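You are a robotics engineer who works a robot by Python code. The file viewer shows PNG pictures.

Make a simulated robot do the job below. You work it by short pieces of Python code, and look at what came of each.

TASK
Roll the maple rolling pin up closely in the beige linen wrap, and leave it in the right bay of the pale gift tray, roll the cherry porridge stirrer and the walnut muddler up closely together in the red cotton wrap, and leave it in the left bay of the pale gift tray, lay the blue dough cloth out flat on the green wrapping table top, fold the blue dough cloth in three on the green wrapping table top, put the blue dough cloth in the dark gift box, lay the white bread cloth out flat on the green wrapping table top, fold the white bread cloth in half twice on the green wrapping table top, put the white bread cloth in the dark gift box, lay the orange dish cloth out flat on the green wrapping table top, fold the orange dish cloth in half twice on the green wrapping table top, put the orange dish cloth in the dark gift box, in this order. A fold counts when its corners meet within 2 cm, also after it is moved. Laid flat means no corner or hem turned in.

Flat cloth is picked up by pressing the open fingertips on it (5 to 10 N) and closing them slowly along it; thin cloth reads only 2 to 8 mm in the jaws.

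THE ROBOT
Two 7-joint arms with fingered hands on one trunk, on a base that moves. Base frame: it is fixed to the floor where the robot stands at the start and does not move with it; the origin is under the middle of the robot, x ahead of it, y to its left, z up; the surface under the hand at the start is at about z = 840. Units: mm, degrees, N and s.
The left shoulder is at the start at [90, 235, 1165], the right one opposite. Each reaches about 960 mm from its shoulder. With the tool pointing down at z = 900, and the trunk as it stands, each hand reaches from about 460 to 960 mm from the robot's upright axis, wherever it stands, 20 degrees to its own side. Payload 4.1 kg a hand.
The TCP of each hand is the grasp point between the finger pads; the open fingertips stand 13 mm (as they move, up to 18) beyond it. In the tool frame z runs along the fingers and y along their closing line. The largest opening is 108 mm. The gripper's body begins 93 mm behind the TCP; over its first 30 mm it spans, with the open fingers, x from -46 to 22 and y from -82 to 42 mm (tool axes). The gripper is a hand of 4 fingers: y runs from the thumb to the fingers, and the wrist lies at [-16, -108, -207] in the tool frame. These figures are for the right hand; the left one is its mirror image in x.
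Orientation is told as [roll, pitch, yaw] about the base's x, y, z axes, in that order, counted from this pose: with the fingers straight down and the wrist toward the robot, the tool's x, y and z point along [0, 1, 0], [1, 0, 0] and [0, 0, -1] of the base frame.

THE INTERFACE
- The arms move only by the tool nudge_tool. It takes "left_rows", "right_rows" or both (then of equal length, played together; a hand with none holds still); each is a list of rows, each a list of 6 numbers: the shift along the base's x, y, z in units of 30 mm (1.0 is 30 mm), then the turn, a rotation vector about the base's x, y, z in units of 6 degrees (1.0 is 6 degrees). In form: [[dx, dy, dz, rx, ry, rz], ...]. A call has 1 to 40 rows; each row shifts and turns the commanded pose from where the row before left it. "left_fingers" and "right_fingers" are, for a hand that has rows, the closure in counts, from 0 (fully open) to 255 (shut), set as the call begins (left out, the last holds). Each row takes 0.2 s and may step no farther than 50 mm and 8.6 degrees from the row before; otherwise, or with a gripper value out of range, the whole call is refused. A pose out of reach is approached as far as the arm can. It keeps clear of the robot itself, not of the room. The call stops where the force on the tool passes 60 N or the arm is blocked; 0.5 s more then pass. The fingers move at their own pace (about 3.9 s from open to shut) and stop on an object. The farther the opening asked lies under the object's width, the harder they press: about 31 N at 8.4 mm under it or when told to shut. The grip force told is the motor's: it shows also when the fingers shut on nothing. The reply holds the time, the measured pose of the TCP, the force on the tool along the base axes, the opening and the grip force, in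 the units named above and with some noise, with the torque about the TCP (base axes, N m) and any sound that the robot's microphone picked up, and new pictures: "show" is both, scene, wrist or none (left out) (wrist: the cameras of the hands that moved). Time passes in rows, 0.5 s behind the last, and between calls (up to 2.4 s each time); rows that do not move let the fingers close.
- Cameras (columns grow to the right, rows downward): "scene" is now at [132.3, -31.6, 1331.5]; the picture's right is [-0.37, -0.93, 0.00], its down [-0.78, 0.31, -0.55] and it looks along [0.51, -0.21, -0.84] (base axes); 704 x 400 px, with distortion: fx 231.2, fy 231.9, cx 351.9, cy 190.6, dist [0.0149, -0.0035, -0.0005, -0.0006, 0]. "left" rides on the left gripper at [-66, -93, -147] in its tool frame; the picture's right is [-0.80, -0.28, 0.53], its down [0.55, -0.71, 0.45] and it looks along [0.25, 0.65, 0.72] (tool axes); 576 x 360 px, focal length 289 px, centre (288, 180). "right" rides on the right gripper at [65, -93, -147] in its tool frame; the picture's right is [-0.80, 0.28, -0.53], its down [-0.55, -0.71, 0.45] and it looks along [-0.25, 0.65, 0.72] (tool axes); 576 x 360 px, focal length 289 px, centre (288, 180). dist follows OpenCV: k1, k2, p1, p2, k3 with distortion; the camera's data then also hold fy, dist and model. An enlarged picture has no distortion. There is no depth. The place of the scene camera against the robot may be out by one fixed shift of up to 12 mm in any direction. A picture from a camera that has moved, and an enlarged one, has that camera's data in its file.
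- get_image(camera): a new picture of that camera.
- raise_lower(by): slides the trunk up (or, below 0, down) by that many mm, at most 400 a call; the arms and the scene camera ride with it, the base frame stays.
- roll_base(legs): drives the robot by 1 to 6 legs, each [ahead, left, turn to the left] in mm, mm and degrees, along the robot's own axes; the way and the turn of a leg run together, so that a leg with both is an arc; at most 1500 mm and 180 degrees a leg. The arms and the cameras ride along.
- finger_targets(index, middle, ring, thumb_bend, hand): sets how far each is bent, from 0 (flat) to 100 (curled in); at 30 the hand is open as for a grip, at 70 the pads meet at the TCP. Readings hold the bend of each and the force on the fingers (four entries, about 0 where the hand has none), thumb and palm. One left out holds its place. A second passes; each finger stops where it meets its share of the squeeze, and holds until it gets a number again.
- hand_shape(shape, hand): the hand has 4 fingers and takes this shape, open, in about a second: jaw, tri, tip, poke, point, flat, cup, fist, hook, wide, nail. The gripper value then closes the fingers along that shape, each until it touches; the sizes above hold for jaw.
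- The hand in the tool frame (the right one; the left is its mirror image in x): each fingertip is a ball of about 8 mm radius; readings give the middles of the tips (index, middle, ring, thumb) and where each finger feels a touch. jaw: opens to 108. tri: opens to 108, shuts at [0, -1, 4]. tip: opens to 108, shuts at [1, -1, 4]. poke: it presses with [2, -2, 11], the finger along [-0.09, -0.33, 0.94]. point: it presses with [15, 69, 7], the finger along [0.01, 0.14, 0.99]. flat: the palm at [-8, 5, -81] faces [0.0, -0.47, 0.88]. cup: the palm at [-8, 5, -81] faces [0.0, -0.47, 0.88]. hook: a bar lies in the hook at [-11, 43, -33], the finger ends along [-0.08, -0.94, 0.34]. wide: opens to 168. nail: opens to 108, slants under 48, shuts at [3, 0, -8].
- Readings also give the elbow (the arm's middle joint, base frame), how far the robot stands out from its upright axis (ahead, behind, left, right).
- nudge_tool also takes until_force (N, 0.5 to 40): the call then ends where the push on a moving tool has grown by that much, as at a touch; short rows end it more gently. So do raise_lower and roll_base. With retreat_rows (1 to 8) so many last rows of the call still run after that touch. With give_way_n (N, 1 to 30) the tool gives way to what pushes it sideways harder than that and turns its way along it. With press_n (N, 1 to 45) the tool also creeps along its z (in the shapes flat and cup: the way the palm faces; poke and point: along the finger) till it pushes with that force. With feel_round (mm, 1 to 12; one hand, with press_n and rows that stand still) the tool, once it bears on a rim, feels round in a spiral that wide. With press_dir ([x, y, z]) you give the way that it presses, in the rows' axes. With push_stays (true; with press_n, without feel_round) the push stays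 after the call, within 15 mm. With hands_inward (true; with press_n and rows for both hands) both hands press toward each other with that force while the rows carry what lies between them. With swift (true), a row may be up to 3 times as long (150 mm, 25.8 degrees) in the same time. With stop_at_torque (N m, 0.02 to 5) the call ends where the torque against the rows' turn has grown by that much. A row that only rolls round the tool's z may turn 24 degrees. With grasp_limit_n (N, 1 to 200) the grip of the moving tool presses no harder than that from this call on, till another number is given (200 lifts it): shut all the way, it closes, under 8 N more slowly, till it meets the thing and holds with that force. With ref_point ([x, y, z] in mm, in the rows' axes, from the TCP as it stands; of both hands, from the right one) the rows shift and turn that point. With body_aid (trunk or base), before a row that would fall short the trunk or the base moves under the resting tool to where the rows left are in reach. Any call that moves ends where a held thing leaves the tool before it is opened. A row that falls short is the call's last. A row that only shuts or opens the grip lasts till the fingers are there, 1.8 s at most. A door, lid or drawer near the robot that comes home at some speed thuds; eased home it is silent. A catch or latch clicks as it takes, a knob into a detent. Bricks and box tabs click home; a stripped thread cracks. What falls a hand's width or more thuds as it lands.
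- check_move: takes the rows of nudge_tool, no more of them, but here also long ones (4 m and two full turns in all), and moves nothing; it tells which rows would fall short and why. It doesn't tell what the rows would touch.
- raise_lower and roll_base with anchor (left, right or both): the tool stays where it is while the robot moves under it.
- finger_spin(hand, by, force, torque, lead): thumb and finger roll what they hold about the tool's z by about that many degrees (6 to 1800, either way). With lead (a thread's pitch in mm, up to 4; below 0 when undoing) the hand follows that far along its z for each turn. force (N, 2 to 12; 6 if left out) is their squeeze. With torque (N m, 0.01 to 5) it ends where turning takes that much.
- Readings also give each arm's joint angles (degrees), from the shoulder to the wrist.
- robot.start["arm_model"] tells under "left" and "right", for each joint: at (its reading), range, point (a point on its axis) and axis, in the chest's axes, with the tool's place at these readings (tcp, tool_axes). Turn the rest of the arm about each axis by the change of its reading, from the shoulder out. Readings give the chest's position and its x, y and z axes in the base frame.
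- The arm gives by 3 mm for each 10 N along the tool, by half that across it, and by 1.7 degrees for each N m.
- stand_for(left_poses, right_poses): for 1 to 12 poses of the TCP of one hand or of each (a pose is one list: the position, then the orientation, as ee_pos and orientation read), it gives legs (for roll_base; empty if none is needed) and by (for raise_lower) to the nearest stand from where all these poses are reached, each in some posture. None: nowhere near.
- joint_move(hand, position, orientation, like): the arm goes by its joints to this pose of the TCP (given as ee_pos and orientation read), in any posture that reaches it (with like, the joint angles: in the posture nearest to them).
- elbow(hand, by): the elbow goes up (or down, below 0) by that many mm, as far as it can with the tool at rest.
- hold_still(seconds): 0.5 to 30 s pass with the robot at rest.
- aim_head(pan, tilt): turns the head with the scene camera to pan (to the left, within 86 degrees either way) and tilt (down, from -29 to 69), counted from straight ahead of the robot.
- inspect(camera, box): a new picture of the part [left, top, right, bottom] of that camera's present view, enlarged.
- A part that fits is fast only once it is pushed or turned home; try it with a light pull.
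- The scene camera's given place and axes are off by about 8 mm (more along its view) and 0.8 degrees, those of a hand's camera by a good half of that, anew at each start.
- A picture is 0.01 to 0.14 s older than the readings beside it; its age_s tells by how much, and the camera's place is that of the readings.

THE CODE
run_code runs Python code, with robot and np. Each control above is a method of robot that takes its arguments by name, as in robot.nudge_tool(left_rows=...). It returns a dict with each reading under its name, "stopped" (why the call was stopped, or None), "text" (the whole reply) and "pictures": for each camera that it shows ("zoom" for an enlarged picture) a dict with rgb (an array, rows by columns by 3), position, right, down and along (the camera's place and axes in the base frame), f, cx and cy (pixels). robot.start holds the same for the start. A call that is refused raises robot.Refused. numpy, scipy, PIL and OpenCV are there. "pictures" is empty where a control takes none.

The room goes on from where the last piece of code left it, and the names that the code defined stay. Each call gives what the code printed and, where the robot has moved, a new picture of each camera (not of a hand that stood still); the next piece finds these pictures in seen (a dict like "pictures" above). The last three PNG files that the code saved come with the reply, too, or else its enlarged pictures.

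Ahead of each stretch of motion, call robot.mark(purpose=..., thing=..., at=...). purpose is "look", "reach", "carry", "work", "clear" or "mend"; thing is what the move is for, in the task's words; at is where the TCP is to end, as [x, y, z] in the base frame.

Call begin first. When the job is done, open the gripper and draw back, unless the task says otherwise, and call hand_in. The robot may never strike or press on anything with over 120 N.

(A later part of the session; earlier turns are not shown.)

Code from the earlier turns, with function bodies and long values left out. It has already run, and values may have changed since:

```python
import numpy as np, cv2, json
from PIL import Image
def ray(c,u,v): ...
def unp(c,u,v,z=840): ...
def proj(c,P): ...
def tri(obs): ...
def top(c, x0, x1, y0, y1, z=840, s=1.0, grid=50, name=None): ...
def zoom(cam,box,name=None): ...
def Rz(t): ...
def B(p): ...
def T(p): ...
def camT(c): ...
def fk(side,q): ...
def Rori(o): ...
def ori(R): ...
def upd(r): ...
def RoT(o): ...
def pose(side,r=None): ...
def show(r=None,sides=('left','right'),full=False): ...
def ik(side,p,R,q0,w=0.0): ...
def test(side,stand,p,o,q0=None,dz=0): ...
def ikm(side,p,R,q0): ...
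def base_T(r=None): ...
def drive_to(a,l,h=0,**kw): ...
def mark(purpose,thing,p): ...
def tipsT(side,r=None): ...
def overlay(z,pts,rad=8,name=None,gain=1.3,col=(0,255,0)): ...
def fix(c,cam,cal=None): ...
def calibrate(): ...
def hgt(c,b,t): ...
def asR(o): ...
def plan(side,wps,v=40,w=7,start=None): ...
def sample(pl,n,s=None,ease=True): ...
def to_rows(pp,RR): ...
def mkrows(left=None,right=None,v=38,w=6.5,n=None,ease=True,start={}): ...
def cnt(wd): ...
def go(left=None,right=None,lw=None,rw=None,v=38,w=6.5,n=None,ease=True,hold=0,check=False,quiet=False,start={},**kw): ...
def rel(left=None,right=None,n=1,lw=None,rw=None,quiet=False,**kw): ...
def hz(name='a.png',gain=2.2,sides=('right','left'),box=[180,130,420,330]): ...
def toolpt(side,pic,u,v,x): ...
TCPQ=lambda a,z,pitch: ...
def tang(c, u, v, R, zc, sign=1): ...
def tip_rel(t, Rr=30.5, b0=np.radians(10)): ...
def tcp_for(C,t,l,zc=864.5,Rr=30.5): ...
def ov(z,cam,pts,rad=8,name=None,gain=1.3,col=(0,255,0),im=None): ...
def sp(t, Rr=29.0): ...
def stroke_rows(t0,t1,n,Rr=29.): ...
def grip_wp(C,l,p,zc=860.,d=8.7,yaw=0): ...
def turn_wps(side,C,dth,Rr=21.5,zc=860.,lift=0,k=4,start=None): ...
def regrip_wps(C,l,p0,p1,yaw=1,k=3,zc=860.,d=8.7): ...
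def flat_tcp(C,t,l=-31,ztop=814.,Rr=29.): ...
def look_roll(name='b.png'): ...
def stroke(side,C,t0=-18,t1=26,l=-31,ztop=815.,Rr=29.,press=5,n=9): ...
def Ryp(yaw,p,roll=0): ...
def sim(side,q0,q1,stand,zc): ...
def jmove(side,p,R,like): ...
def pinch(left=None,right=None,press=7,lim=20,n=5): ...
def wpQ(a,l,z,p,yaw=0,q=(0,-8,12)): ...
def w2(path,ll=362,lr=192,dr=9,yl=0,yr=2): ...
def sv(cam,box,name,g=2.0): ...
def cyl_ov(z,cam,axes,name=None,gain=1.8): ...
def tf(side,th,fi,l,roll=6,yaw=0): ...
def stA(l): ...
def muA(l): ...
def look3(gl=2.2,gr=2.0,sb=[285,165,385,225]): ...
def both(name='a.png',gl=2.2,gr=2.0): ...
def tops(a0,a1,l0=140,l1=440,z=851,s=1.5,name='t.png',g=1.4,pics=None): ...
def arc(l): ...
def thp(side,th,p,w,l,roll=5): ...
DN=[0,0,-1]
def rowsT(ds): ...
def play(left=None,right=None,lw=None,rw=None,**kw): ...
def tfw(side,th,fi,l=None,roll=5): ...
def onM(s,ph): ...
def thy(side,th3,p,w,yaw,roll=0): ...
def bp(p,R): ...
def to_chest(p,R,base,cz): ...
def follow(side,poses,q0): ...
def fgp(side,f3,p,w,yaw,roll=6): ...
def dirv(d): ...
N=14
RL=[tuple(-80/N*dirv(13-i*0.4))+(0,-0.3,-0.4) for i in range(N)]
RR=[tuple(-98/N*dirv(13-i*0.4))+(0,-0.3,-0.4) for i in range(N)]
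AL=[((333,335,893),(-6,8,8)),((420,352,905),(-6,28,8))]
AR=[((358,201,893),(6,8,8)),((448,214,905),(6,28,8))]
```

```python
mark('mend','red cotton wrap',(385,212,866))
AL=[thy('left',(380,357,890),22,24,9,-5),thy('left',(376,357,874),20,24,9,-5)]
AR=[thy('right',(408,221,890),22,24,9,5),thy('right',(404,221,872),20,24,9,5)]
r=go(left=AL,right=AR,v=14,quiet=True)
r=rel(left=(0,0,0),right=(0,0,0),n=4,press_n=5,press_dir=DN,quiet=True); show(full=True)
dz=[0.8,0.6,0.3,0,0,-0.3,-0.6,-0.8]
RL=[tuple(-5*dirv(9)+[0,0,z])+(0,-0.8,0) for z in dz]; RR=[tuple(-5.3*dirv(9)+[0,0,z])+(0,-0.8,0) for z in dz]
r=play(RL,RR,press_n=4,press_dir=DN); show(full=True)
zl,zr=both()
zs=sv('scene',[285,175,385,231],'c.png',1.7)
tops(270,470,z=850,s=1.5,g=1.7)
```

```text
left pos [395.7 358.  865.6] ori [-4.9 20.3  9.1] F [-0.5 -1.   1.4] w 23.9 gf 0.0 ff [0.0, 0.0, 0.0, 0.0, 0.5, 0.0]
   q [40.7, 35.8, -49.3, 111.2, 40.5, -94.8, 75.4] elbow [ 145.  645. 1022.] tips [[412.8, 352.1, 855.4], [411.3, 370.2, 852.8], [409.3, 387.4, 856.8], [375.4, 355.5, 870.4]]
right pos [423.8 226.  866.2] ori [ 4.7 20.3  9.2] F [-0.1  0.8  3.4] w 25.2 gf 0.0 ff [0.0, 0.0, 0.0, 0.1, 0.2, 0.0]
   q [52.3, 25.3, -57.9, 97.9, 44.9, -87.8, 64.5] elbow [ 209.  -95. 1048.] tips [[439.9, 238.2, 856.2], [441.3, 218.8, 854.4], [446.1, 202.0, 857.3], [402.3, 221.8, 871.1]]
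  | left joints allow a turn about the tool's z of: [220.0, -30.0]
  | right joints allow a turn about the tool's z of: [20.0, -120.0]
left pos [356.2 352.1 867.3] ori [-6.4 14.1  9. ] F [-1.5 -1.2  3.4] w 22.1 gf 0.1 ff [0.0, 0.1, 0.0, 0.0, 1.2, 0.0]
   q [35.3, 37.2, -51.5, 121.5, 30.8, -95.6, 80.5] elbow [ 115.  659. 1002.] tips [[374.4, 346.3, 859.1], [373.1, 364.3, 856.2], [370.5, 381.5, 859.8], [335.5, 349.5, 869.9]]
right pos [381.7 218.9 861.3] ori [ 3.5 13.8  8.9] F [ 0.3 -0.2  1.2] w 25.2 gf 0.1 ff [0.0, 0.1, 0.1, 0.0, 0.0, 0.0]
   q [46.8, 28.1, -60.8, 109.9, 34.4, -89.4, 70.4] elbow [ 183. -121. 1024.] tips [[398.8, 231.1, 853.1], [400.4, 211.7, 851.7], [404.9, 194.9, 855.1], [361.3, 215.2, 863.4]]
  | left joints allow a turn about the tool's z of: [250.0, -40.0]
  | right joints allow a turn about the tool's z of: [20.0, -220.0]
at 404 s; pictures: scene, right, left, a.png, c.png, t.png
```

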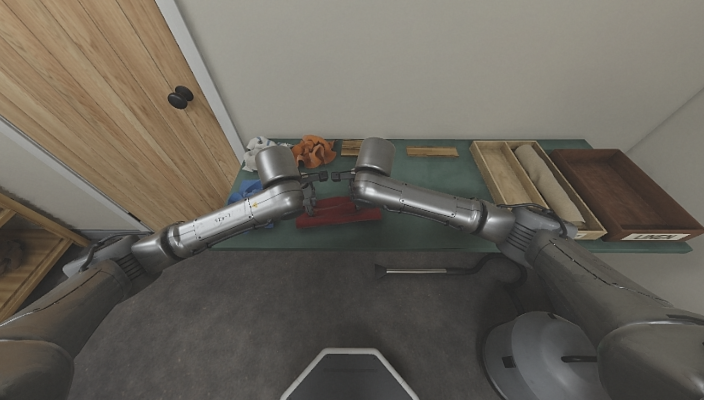

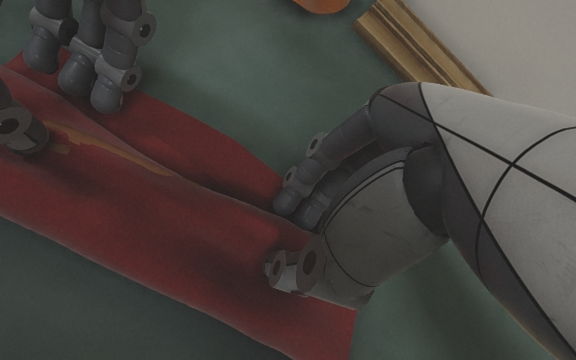

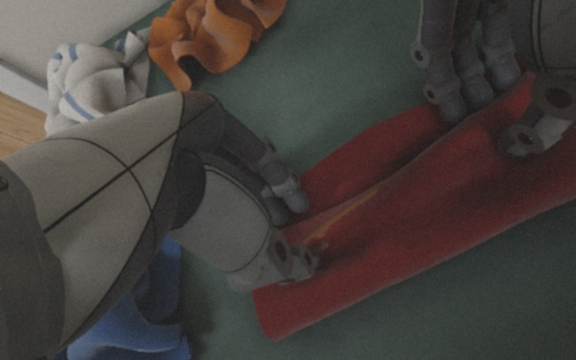

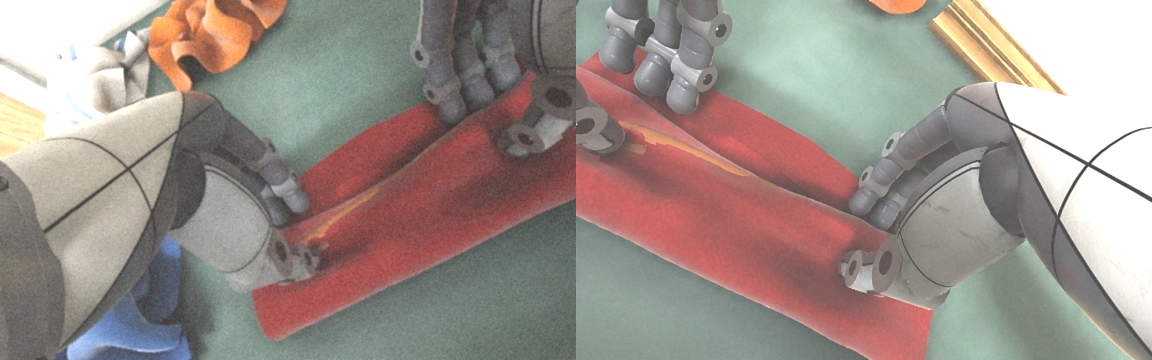

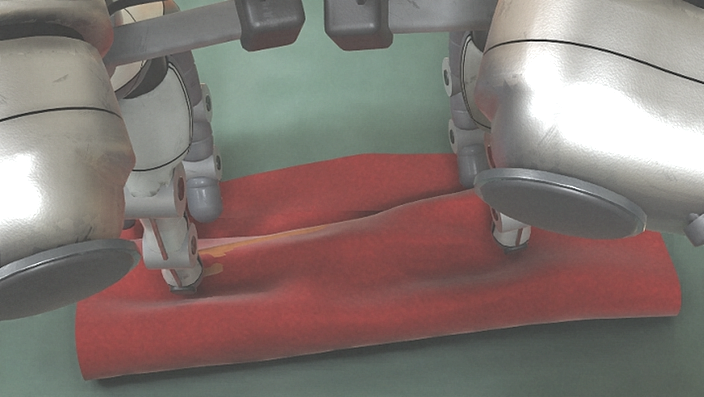

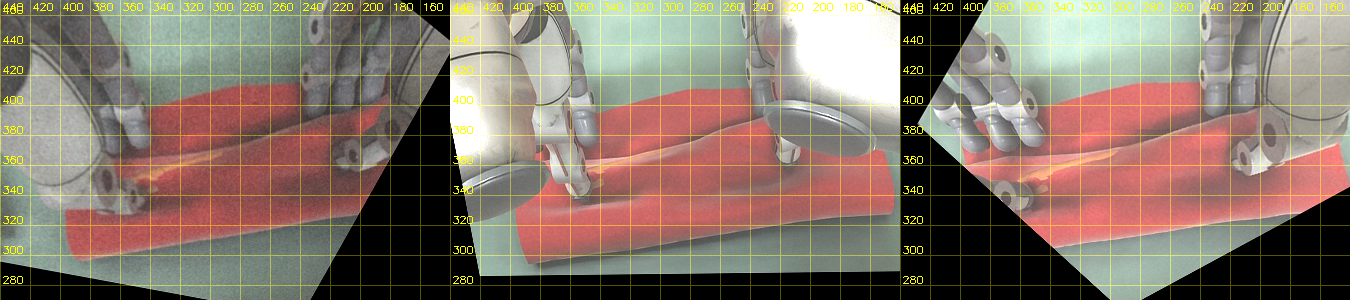

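```python
mark('mend','red cotton wrap',(455,222,862))
r=go(left=[fgp('left',(374,364.3,850.5),26,23,9,5)],right=[fgp('right',(402,211.7,850.3),26,25,9,5)],n=3,ease=False,quiet=True)
r=rel(left=(0,0,0),right=(0,0,0),n=2,press_n=5,press_dir=DN,quiet=True); show(full=True)
N=10; e=np.diff(0.5-0.5*np.cos(np.linspace(0,np.pi,N+1)))*0.6+0.4/N
RL=[(98*k,4*k,0,0,0,-9*k) for k in e]; RR=[(72*k,3*k,0,0,0,-9*k) for k in e]
r=play(RL,RR,press_n=5,press_dir=DN); show(full=True)
zl,zr=both()
zs=sv('scene',[285,160,385,216],'c.png',1.7)
tops(330,530,z=850,s=1.5,g=1.7)
```

```text
left pos [360.1 352.7 863.6] ori [-4.7 25.9  8.9] F [-0.5 -1.   5.7] w 22.9 gf 0.1 ff [0.1, 0.0, 0.1, 0.0, 1.5, 0.1]
   q [39.1, 35.5, -48.0, 114.4, 45.0, -99.2, 76.8] elbow [ 139.  646. 1014.] tips [[376.1, 346.7, 851.9], [374.4, 364.7, 849.2], [372.8, 382.0, 853.1], [340.2, 350.4, 870.4]]
right pos [384.4 219.  861.6] ori [ 5.3 25.8  9.1] F [-0.1 -1.1  0.1] w 25.2 gf 0.1 ff [0.0, 0.0, 0.0, 0.0, 0.1, 0.0]
   q [49.9, 26.0, -56.6, 102.3, 48.6, -92.6, 66.3] elbow [ 199. -104. 1037.] tips [[399.5, 231.1, 850.0], [400.5, 212.1, 849.2], [405.3, 195.4, 849.7], [364.9, 215.5, 867.9]]
  | left joints allow a turn about the tool's z of: [230.0, -30.0]
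  | right joints allow a turn about the tool's z of: [20.0, -130.0]
left pos [458.1 357.1 860.1] ori [-4.8 26.  -0.2] F [-1.1  0.4  2.6] w 23.4 gf 0.0 ff [0.0, 1.1, 0.0, 0.0, 0.1, 0.1]
   q [48.6, 31.9, -48.4, 92.4, 50.4, -89.8, 57.6] elbow [ 187.  610. 1049.] tips [[473.9, 349.2, 848.9], [473.5, 366.8, 847.7], [475.3, 384.0, 849.6], [438.1, 358.0, 866.9]]
right pos [457.  221.8 861. ] ori [ 5.1 26.1  0.1] F [-2.2  0.5  5.6] w 23.9 gf 0.0 ff [0.2, 0.0, 0.2, 0.0, 0.2, 0.0]
   q [54.8, 21.6, -54.6, 86.2, 49.0, -89.5, 66.1] elbow [ 220.  -68. 1056.] tips [[474.2, 231.7, 849.0], [471.8, 213.3, 847.9], [474.5, 194.9, 849.8], [437.2, 221.4, 867.4]]
  | left joints allow a turn about the tool's z of: [100.0, -20.0]
  | right joints allow a turn about the tool's z of: [20.0, -100.0]
at 408 s; pictures: scene, right, left, a.png, c.png, t.png
```

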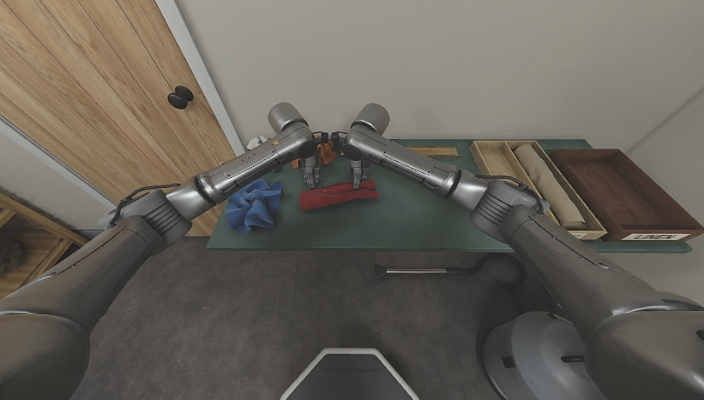

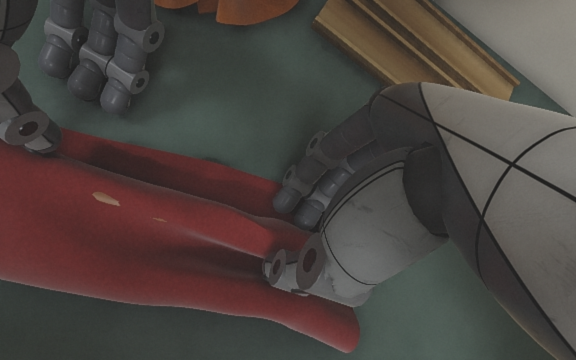

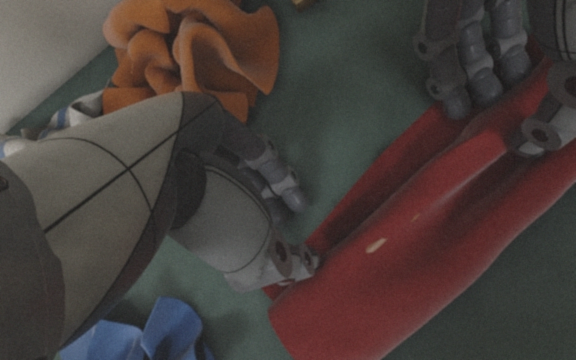

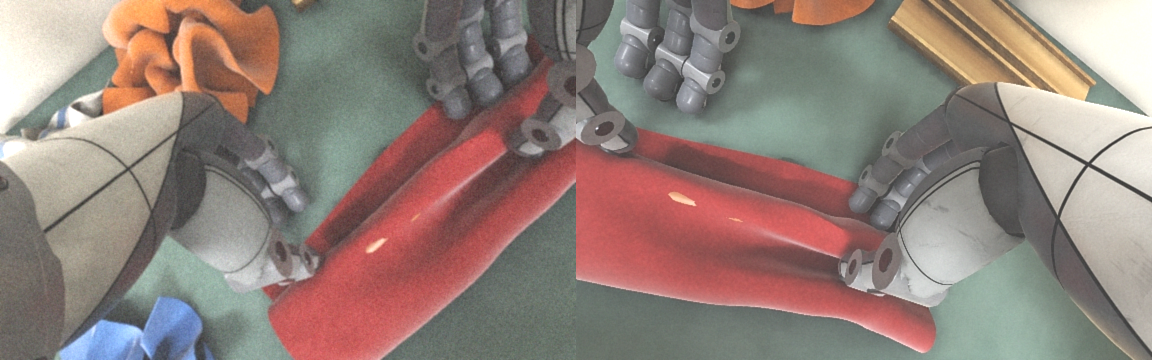

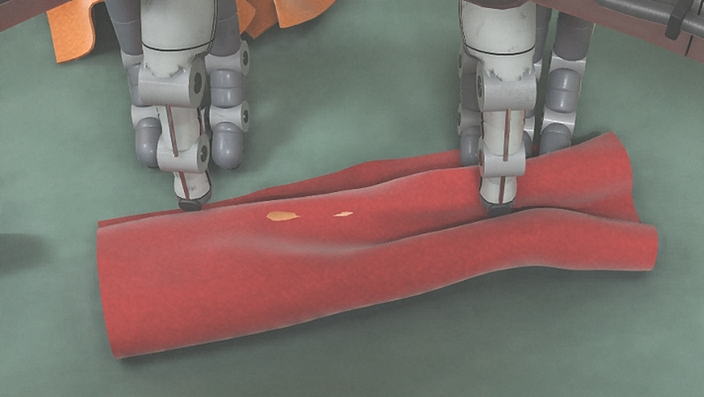

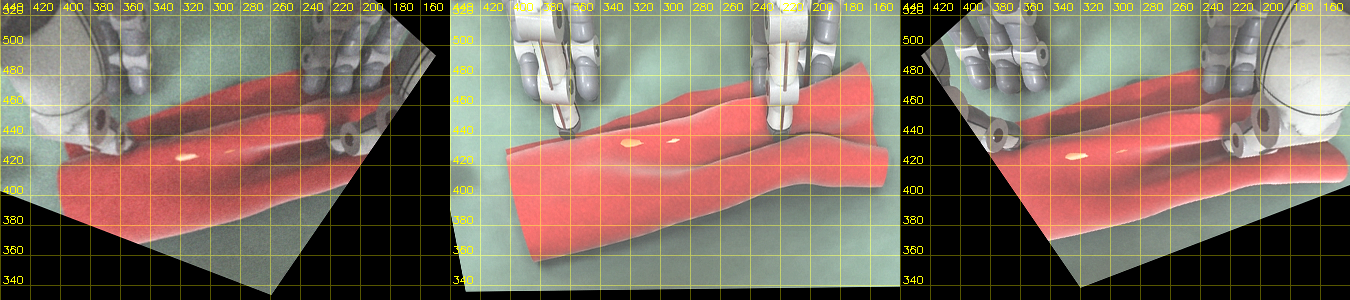

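```python
FR={'O':np.array([402,283,0.]),'yaw':15}
def uv(u_,v_,z): return FR['O']+u_*dirv(FR['yaw'])+v_*dirv(FR['yaw']+90)+[0,0,z]
def to_uv(p): d=np.asarray(p,float)-FR['O']; return np.array([d@dirv(FR['yaw']),d@dirv(FR['yaw']+90),d[2]])
VV={'left':70,'right':-78}
def thu(s,u_,z,p,w,v_=None): return thy(s,uv(u_,VV[s] if v_ is None else v_,z),p,w,FR['yaw'],5 if s=='right' else -5)
def tip_uv(): return {s:[to_uv(x).round(1).tolist() for x in tipsT(s)[[3,1]]] for s in ('left','right')}
def topuv(u0=-80,u1=110,z=850,s=1.5,g=1.6,name='t.png',pics=None,v0=-150,v1=150):
    pics=pics or (('left',zl),('scene',zs),('right',zr)); ims=[]
    Rf=Rz(np.radians(FR['yaw']))
    for cn,p in pics:
        c=dict(fix(p,cn)); c['position']=Rf.T@(c['position']-FR['O'])
        for k in ('right','down','along'): c[k]=Rf.T@np.array(c[k])
        ims.append(top(c,u0,u1,v0,v1,z=z,s=s,grid=20))
    Image.fromarray(np.clip(np.hstack(ims)*g,0,255).astype(np.uint8)).save(name)
def backstroke(d=42,n=8,press=5,dp=0):
    dz=np.diff(np.sqrt(20.5**2-np.linspace(-d/4,d/4,n+1)**2))
    R_=[(0,0,0,0,0,0)]*2+[tuple(-d/n*dirv(FR['yaw'])+[0,0,z])+tuple(dp/n*dirv(FR['yaw']+90)) for z in dz]
    return play(R_,R_,press_n=press,press_dir=DN)
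mark('mend','red cotton wrap',uv(-14,-78,875))
AL=[((458,357,885),(-5,20,3)),thu('left',14,888,5,20),thu('left',9,872,1,20)]
AR=[((457,221,885),(5,20,3)),thu('right',14,888,5,20),thu('right',9,871,1,20)]
r=go(left=AL,right=AR,lw=20,rw=20,v=18,quiet=True); print(tip_uv())
r=backstroke(); show(); print(tip_uv())
zl,zr=both(); zs=zoom('scene',[285,165,385,221]); topuv()
```

```text
{'left': [[45.3, 61.8, 888.6], [79.9, 66.8, 878.0]], 'right': [[18.4, -72.3, 886.2], [49.6, -86.3, 875.9]]}
left pos [406.6 346.2 876.7] ori [-4.5 14.1  7.5] F [0.3 0.9 3. ] w 18.7 gf 0.1 ff [0.1, 2.1, 0.1, 0.1, 0.0, 0.0]
right pos [415.  209.8 876.8] ori [ 5.5 14.2  7.3] F [ 0.9 -1.   5.9] w 20.5 gf 0.1 ff [1.4, 0.0, 0.0, 0.0, 0.0, 0.0]
  | left joints allow a turn about the tool's z of: [230.0, -20.0]
  | right joints allow a turn about the tool's z of: [30.0, -150.0]
{'left': [[2.8, 62.2, 878.6], [37.4, 67.2, 868.1]], 'right': [[-24.0, -72.5, 878.3], [7.1, -86.0, 868.1]]}
at 412 s; pictures: scene, right, left, a.png, t.png
```

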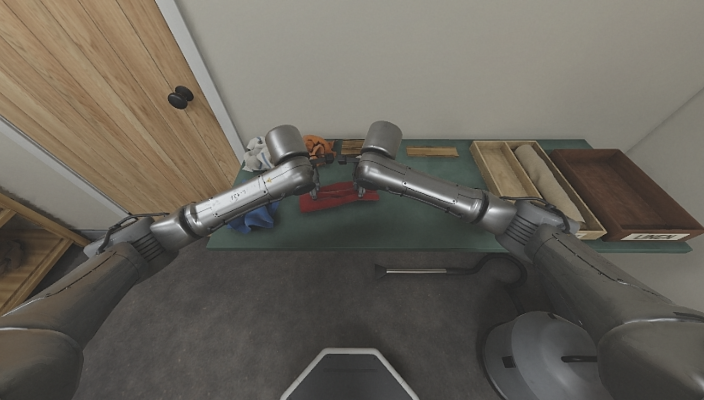

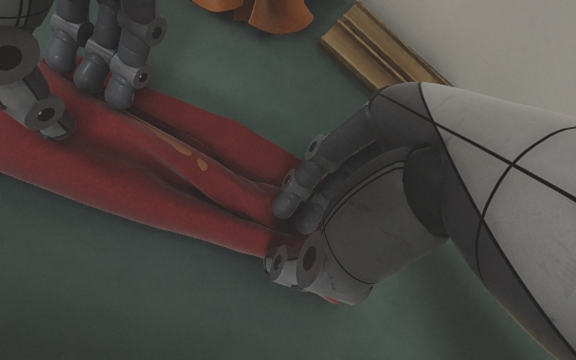

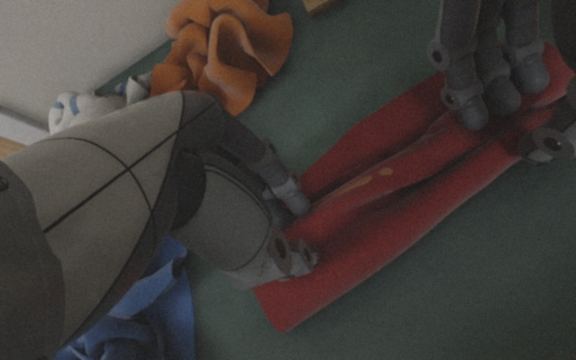

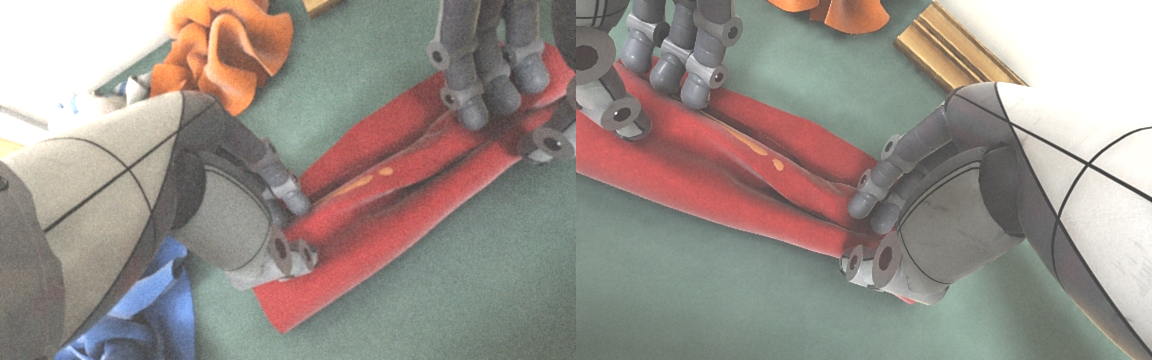

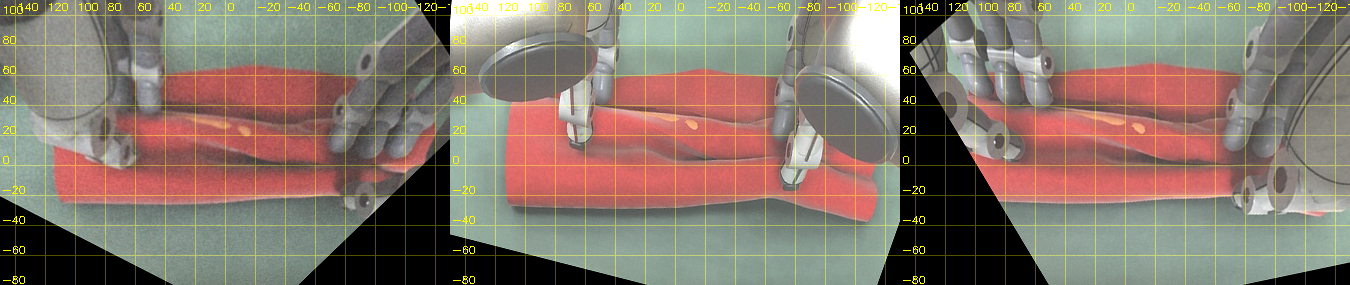

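```python
def goe(left=None,right=None,quiet=False,**kw):
    "go, resuming after the false 'held thing left' flag (empty hands only)"
    for it in range(3):
        st={s:pose(s)[0] for s in ('left','right')}
        r=go(left=left,right=right,quiet=True,**kw)
        if not (r['stopped'] and 'held thing' in r['stopped']): break
        def rest(s,wps):
            if not wps: return 0
            P=[st[s]]+[np.array(x[0],float) for x in wps]; p=pose(s)[0]; best=(1e9,0)
            for i in range(len(wps)):
                d=P[i+1]-P[i]; t=np.clip((p-P[i])@d/max(d@d,1e-6),0,1); e=np.linalg.norm(P[i]+t*d-p)
                if e<best[0]-1e-6: best=(e,i)
            return best[1]
        il,ir=rest('left',left),rest('right',right)
        if left and right and len(left)==len(right): il=ir=min(il,ir)
        left=left[il:] if left else None; right=right[ir:] if right else None
        if 'n' in kw and kw['n']: kw['n']=max(2,kw['n']//2)
        print('resumed')
    if not quiet: show(r,sides=[s for s,x in (('left',left),('right',right)) if x])
    return r
mark('mend','red cotton wrap',uv(-24,-78,875))
AL=[thu('left',2,885,8,18),thu('left',0,884,2,18),thu('left',-1,871.5,1,18)]
AR=[thu('right',-20,886,8,16),thu('right',-2,884,2,16),thu('right',-1,870.5,1,16)]
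r=goe(left=AL,right=AR,lw=18,rw=15,v=16,quiet=True); print(r['stopped'],tip_uv())
if not r['stopped']:
    r=backstroke(); show(); print(tip_uv())
zl,zr=both(); zs=zoom('scene',[285,170,385,226]); topuv()
```

```text
None {'left': [[2.1, 67.7, 874.0], [33.9, 77.7, 871.7]], 'right': [[-0.9, -75.8, 868.0], [29.7, -86.8, 865.6]]}
left pos [359.5 342.7 872.8] ori [-5.   1.  15.1] F [-0.7  0.4  1.6] w 18.2 gf 0.1 ff [0.0, 0.1, 0.0, 0.1, 0.0, 0.1]
right pos [396.8 202.9 863. ] ori [ 5.1  1.3 15. ] F [2.5 0.3 7.5] w 13.8 gf 0.1 ff [0.6, 0.0, 0.0, 0.0, 2.6, 0.0]
  | left joints allow a turn about the tool's z of: [280.0, -20.0]
  | right joints allow a turn about the tool's z of: [20.0, -230.0]
{'left': [[-43.6, 69.4, 870.6], [-9.1, 78.3, 867.4]], 'right': [[-41.9, -75.1, 860.3], [-11.3, -86.1, 858.1]]}
at 418 s; pictures: scene, right, left, a.png, t.png
```

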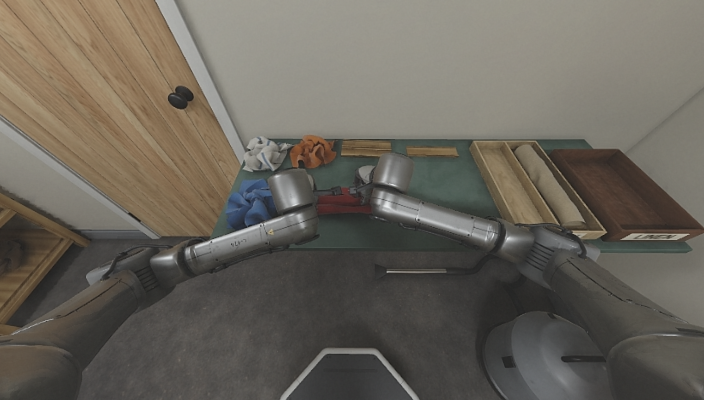

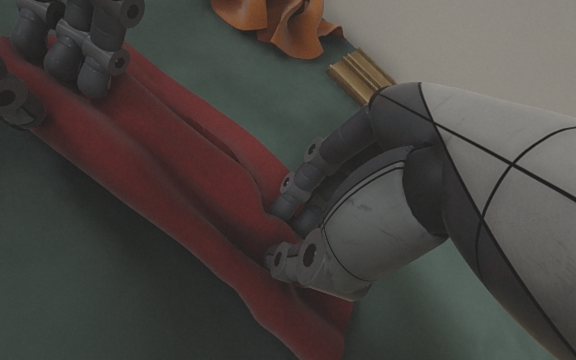

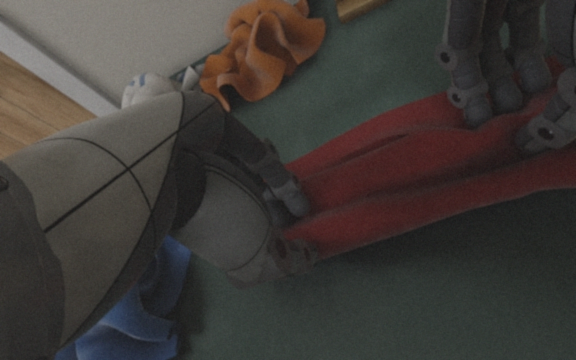

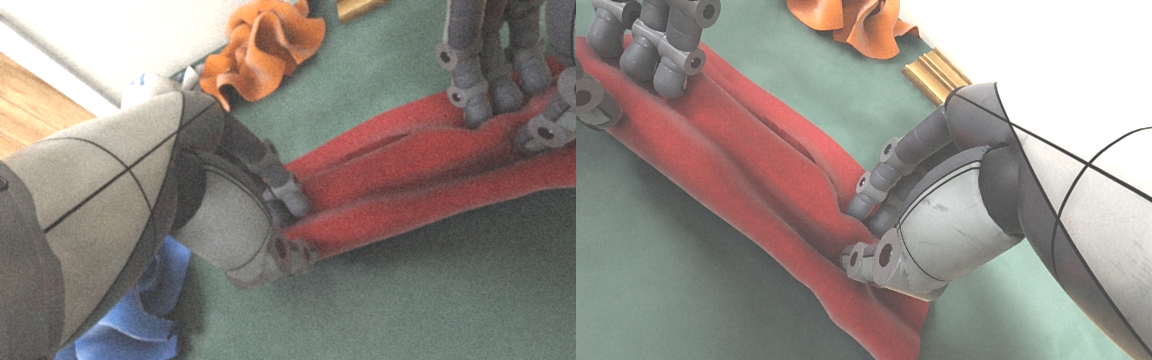

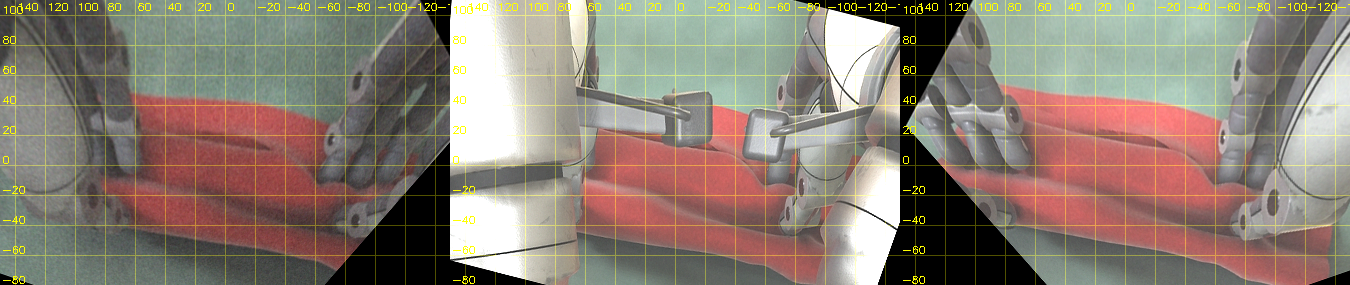

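```python
mark('look','red cotton wrap',(440,205,910))
AL=[((360,343,895),(-5,5,12)),((425,362,912),(-4,30,5))]
AR=[((397,203,895),(5,5,12)),((440,200,912),(4,30,5))]
r=goe(left=AL,right=AR,v=25,lw=30,rw=30)
zl,zr=both()
zs=sv('scene',[285,175,385,231],'c.png',1.7)
tops(280,480,l0=125,l1=425,z=850,s=1.5,g=1.7)
```

```text
left pos [425.6 362.1 912. ] ori [-3.9 30.2  4.9] F [-1.4 -0.7  0. ] w 28.9 gf 0.1 ff [0.0, 0.0, 0.1, 0.1, 0.0, 0.0]
right pos [439.7 200.  909.4] ori [ 4.  30.1  5. ] F [ 0.9  0.4 -0.2] w 29.1 gf 0.0 ff [0.1, 0.0, 0.1, 0.0, 0.0, 0.0]
  | left joints allow a turn about the tool's z of: [130.0, -40.0]
  | right joints allow a turn about the tool's z of: [30.0, -100.0]
at 419 s; pictures: scene, right, left, a.png, c.png, t.png
```

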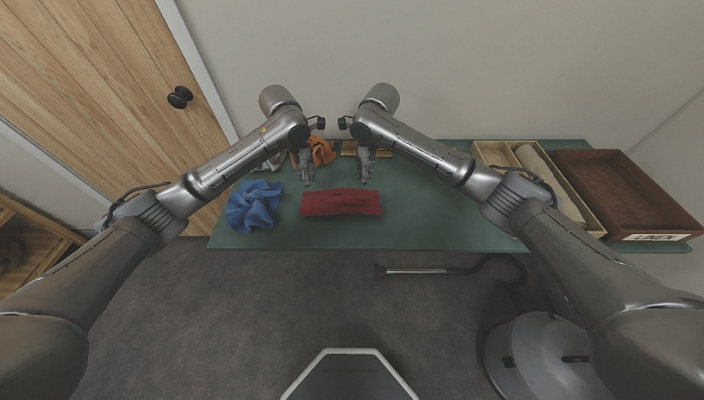

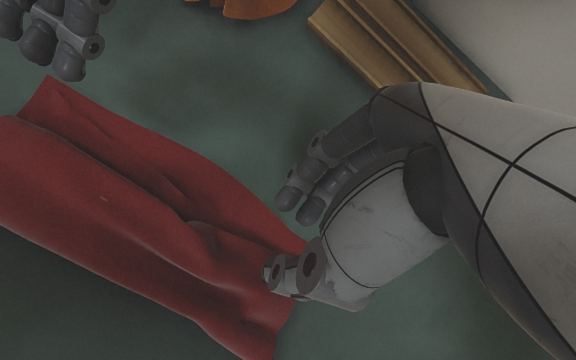

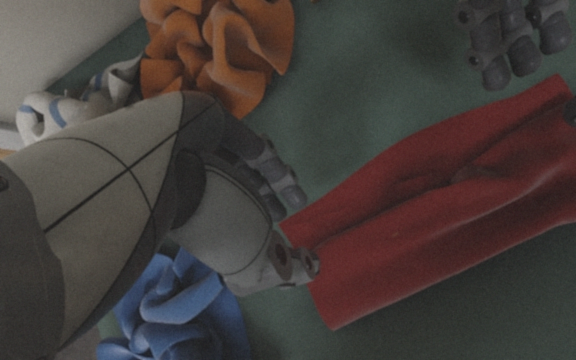

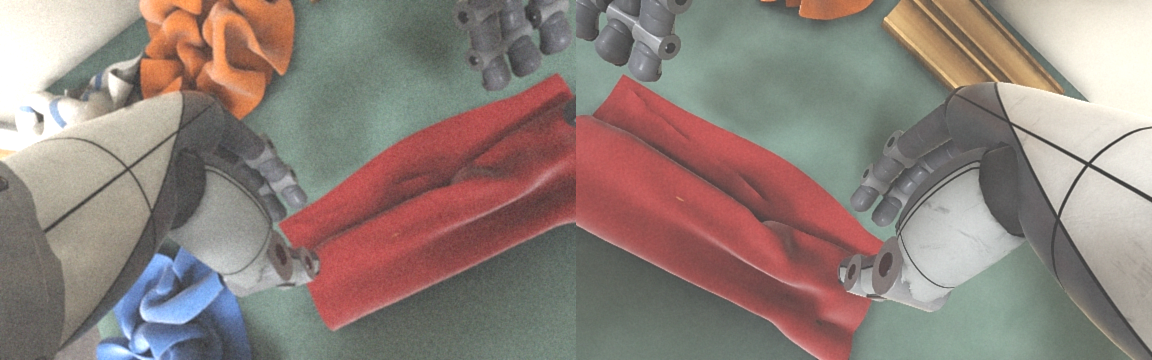

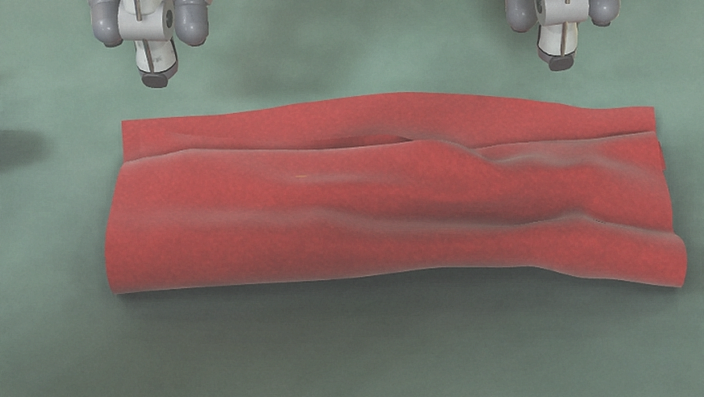

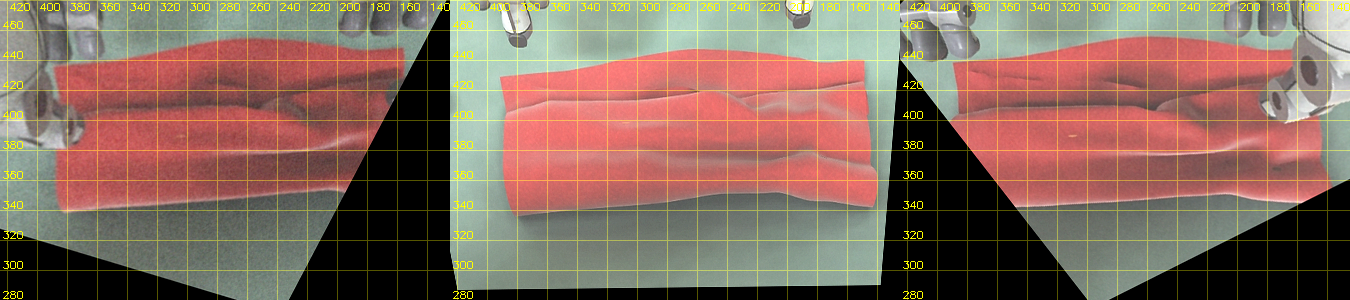

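```python
FR['O']=np.array([361,284,0.]); FR['yaw']=2.5
VV={'left':66,'right':-66}
def tfu(s,th,fi,v_=None,roll=6.5):
    (p,R),w=tf(s,th,fi,0,roll); Rf=Rz(np.radians(FR['yaw']))
    v_=VV[s] if v_ is None else v_
    return (FR['O']+Rf@(p+[0,v_,0]),Rf@R),w
mark('mend','red cotton wrap',uv(10,-66,866))
(a1,wl)=tfu('left',(8,874),(86,854)); (b1,wr)=tfu('right',(8,871),(84,854))
AL=[(a1[0]+[0,0,18],a1[1]),a1]; AR=[(b1[0]+[0,0,18],b1[1]),b1]
r=goe(left=AL,right=AR,lw=wl,rw=wr,n=8,quiet=True); print(r['stopped'],wl,wr,tip_uv())
r=rel(left=(0,0,0),right=(0,0,0),n=4,press_n=4.5,press_dir=DN,quiet=True); show(); print(tip_uv())
zl,zr=both()
```

```text
None 64.02328855678958 61.37810988975015 {'left': [[8.5, 69.9, 873.9], [84.3, 76.5, 853.3]], 'right': [[9.1, -71.1, 869.2], [83.3, -76.3, 852.9]]}
left pos [406.2 352.3 866.9] ori [-6.6 13.5  2.6] F [-0.8  0.9  4. ] w 64.0 gf 0.2 ff [0.0, 0.0, 0.0, 0.1, 0.1, 0.1]
right pos [411.5 219.7 860.9] ori [ 6.2 11.3  2.4] F [ 1.6 -1.   3.4] w 60.3 gf 0.1 ff [0.0, 0.4, 0.0, 0.0, 0.0, 0.0]
  | left joints allow a turn about the tool's z of: [230.0, -30.0]
  | right joints allow a turn about the tool's z of: [30.0, -220.0]
{'left': [[8.7, 69.7, 873.5], [84.4, 76.2, 852.8]], 'right': [[8.6, -70.1, 866.9], [82.8, -75.7, 849.7]]}
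at 423 s; pictures: scene, right, left, a.png
```

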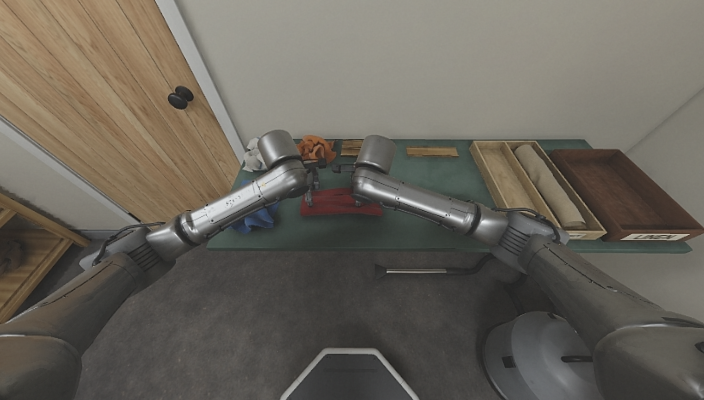

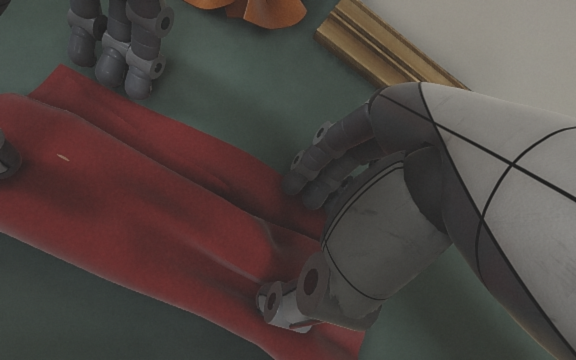

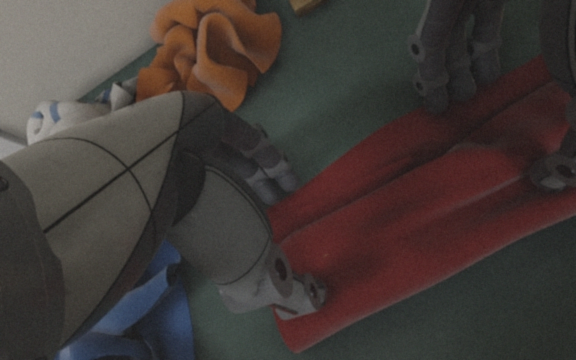

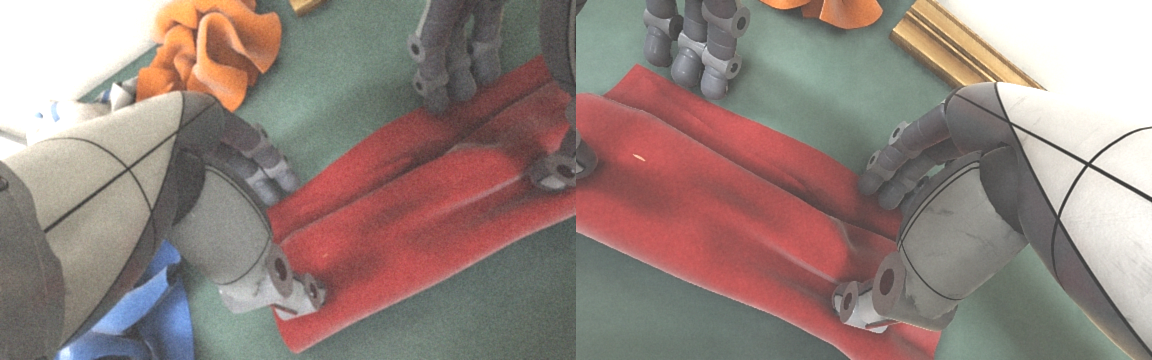

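```python
AL=[tfu('left',(2,873),(80,852.5))[0],tfu('left',(-14,873),(64,852.5))[0],tfu('left',(-32,871),(46,852))[0]]
AR=[tfu('right',(2,867.3),(77,852.5))[0],tfu('right',(-14,867.8),(61,852.5))[0],tfu('right',(-32,866),(43,852))[0]]
r=goe(left=AL,right=AR,v=6,ease=False); print(tip_uv())
zl,zr=both(); zs=sv('scene',[285,175,385,231],'c.png',1.7); topuv()
```

```text
left pos [366.3 350.9 863.8] ori [-6.8 12.4  2.6] F [-1.3 -0.7  1.4] w 62.7 gf 0.1 ff [0.0, 0.0, 0.0, 0.0, 0.1, 0.0]
right pos [369.8 218.5 864. ] ori [ 6.7 10.   2.7] F [ 0.6 -0.2  7.6] w 60.3 gf 5.4 ff [0.1, 0.0, 0.0, 0.0, 1.3, 0.0]
  | left joints allow a turn about the tool's z of: [240.0, -30.0]
  | right joints allow a turn about the tool's z of: [30.0, -240.0]
{'left': [[-31.1, 69.7, 868.7], [44.7, 76.5, 850.3]], 'right': [[-32.5, -69.6, 866.9], [41.9, -74.3, 852.3]]}
at 425 s; pictures: scene, right, left, a.png, c.png, t.png
```

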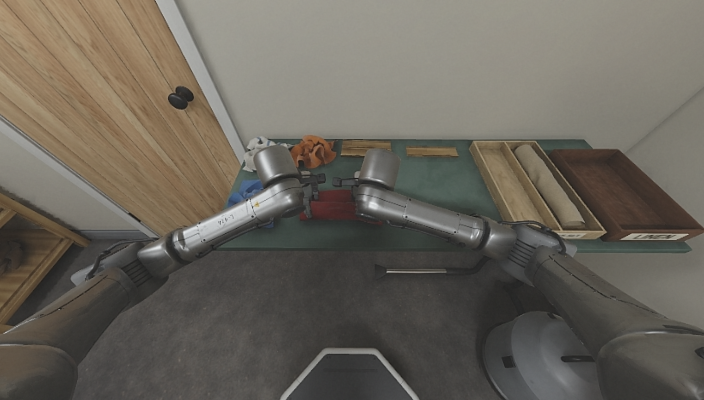

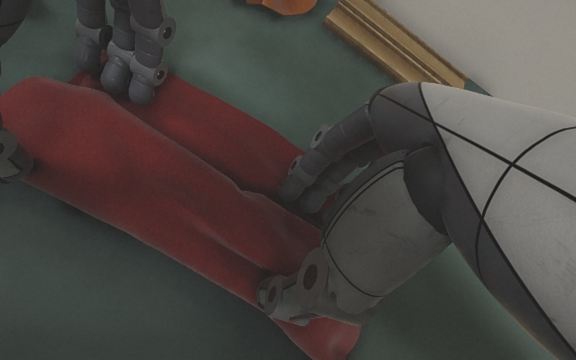

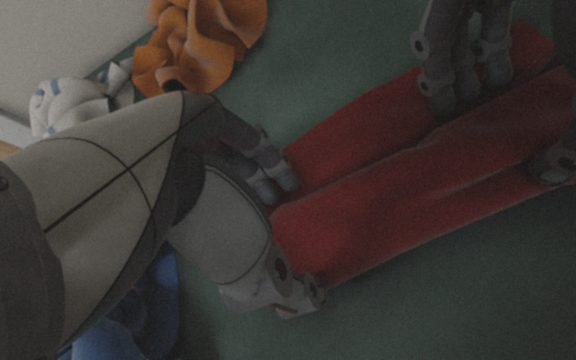

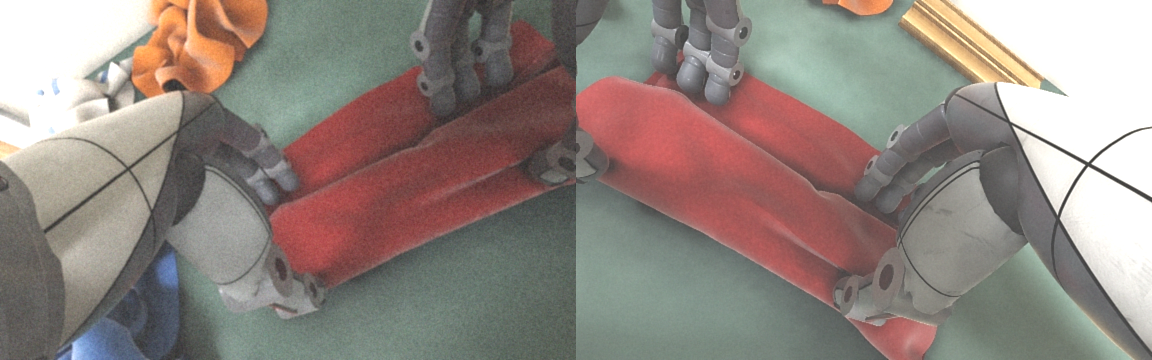

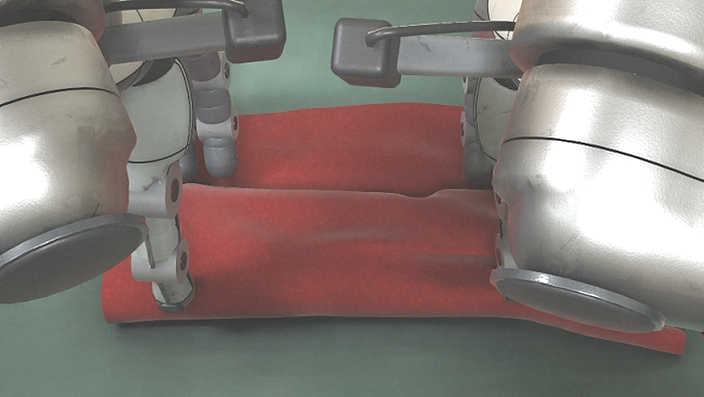

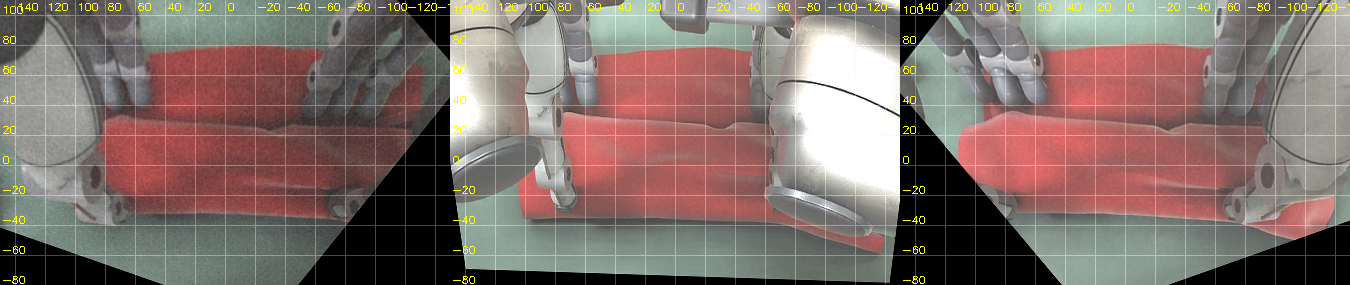

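```python
mark('mend','red cotton wrap',uv(-27,-66,862))
(a1,wl)=tfu('left',(-9,873),(48,852.5)); (b1,wr)=tfu('right',(-15,868),(42,852.5)); print(wl,wr)
AL=[tfu('left',(-28,878),(47,855))[0],tfu('left',(-10,878),(48,855))[0],a1]
AR=[tfu('right',(-30,874),(43,855))[0],tfu('right',(-16,874),(42,855))[0],b1]
r=goe(left=AL,right=AR,lw=wl,rw=wr,n=6,ease=False); print(tip_uv())
AL=[tfu('left',(-19,873),(38,852.3))[0],tfu('left',(-35,873),(22,852.3))[0],tfu('left',(-51,871.5),(6.5,852))[0]]
AR=[tfu('right',(-25,868),(32,852.3))[0],tfu('right',(-41,868),(16,852.3))[0],tfu('right',(-57,866.5),(0,852))[0]]
r=goe(left=AL,right=AR,v=5.5,ease=False); print(tip_uv())
zl,zr=both(); zs=sv('scene',[285,180,385,236],'c.png',1.7); topuv(-100,90)
```

```text
44.0743344990269 42.56987387831465
left pos [378.7 350.4 866.5] ori [-6.3 18.4  2.2] F [-0.7 -0.7  2. ] w 44.7 gf 0.1 ff [0.0, 0.1, 0.0, 0.0, 0.0, 0.1]
right pos [379.1 217.5 865.6] ori [ 6.3 13.9  2.5] F [ 0.7 -0.2 10.5] w 35.6 gf 1.0 ff [0.1, 0.0, 0.0, 0.0, 3.0, 0.0]
  | left joints allow a turn about the tool's z of: [230.0, -20.0]
  | right joints allow a turn about the tool's z of: [30.0, -230.0]
{'left': [[-8.6, 67.0, 873.0], [46.2, 74.6, 852.5]], 'right': [[-10.2, -69.5, 869.7], [36.9, -76.8, 855.0]]}
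left pos [337.  350.2 865. ] ori [-6.4 17.4  2.7] F [-0.5  0.1  0.8] w 45.0 gf 0.0 ff [0.0, 0.0, 0.1, 0.1, 0.0, 0.1]
right pos [336.7 216.5 860.2] ori [ 6.8 12.1  2.6] F [ 1.4 -1.6  5.5] w 33.0 gf 0.9 ff [0.1, 0.3, 0.3, 0.0, 0.4, 0.0]
  | left joints allow a turn about the tool's z of: [240.0, -40.0]
  | right joints allow a turn about the tool's z of: [40.0, -250.0]
{'left': [[-50.3, 68.4, 871.0], [6.2, 75.5, 852.0]], 'right': [[-57.3, -67.8, 863.2], [-5.2, -74.4, 849.3]]}
at 430 s; pictures: scene, right, left, a.png, c.png, t.png
```

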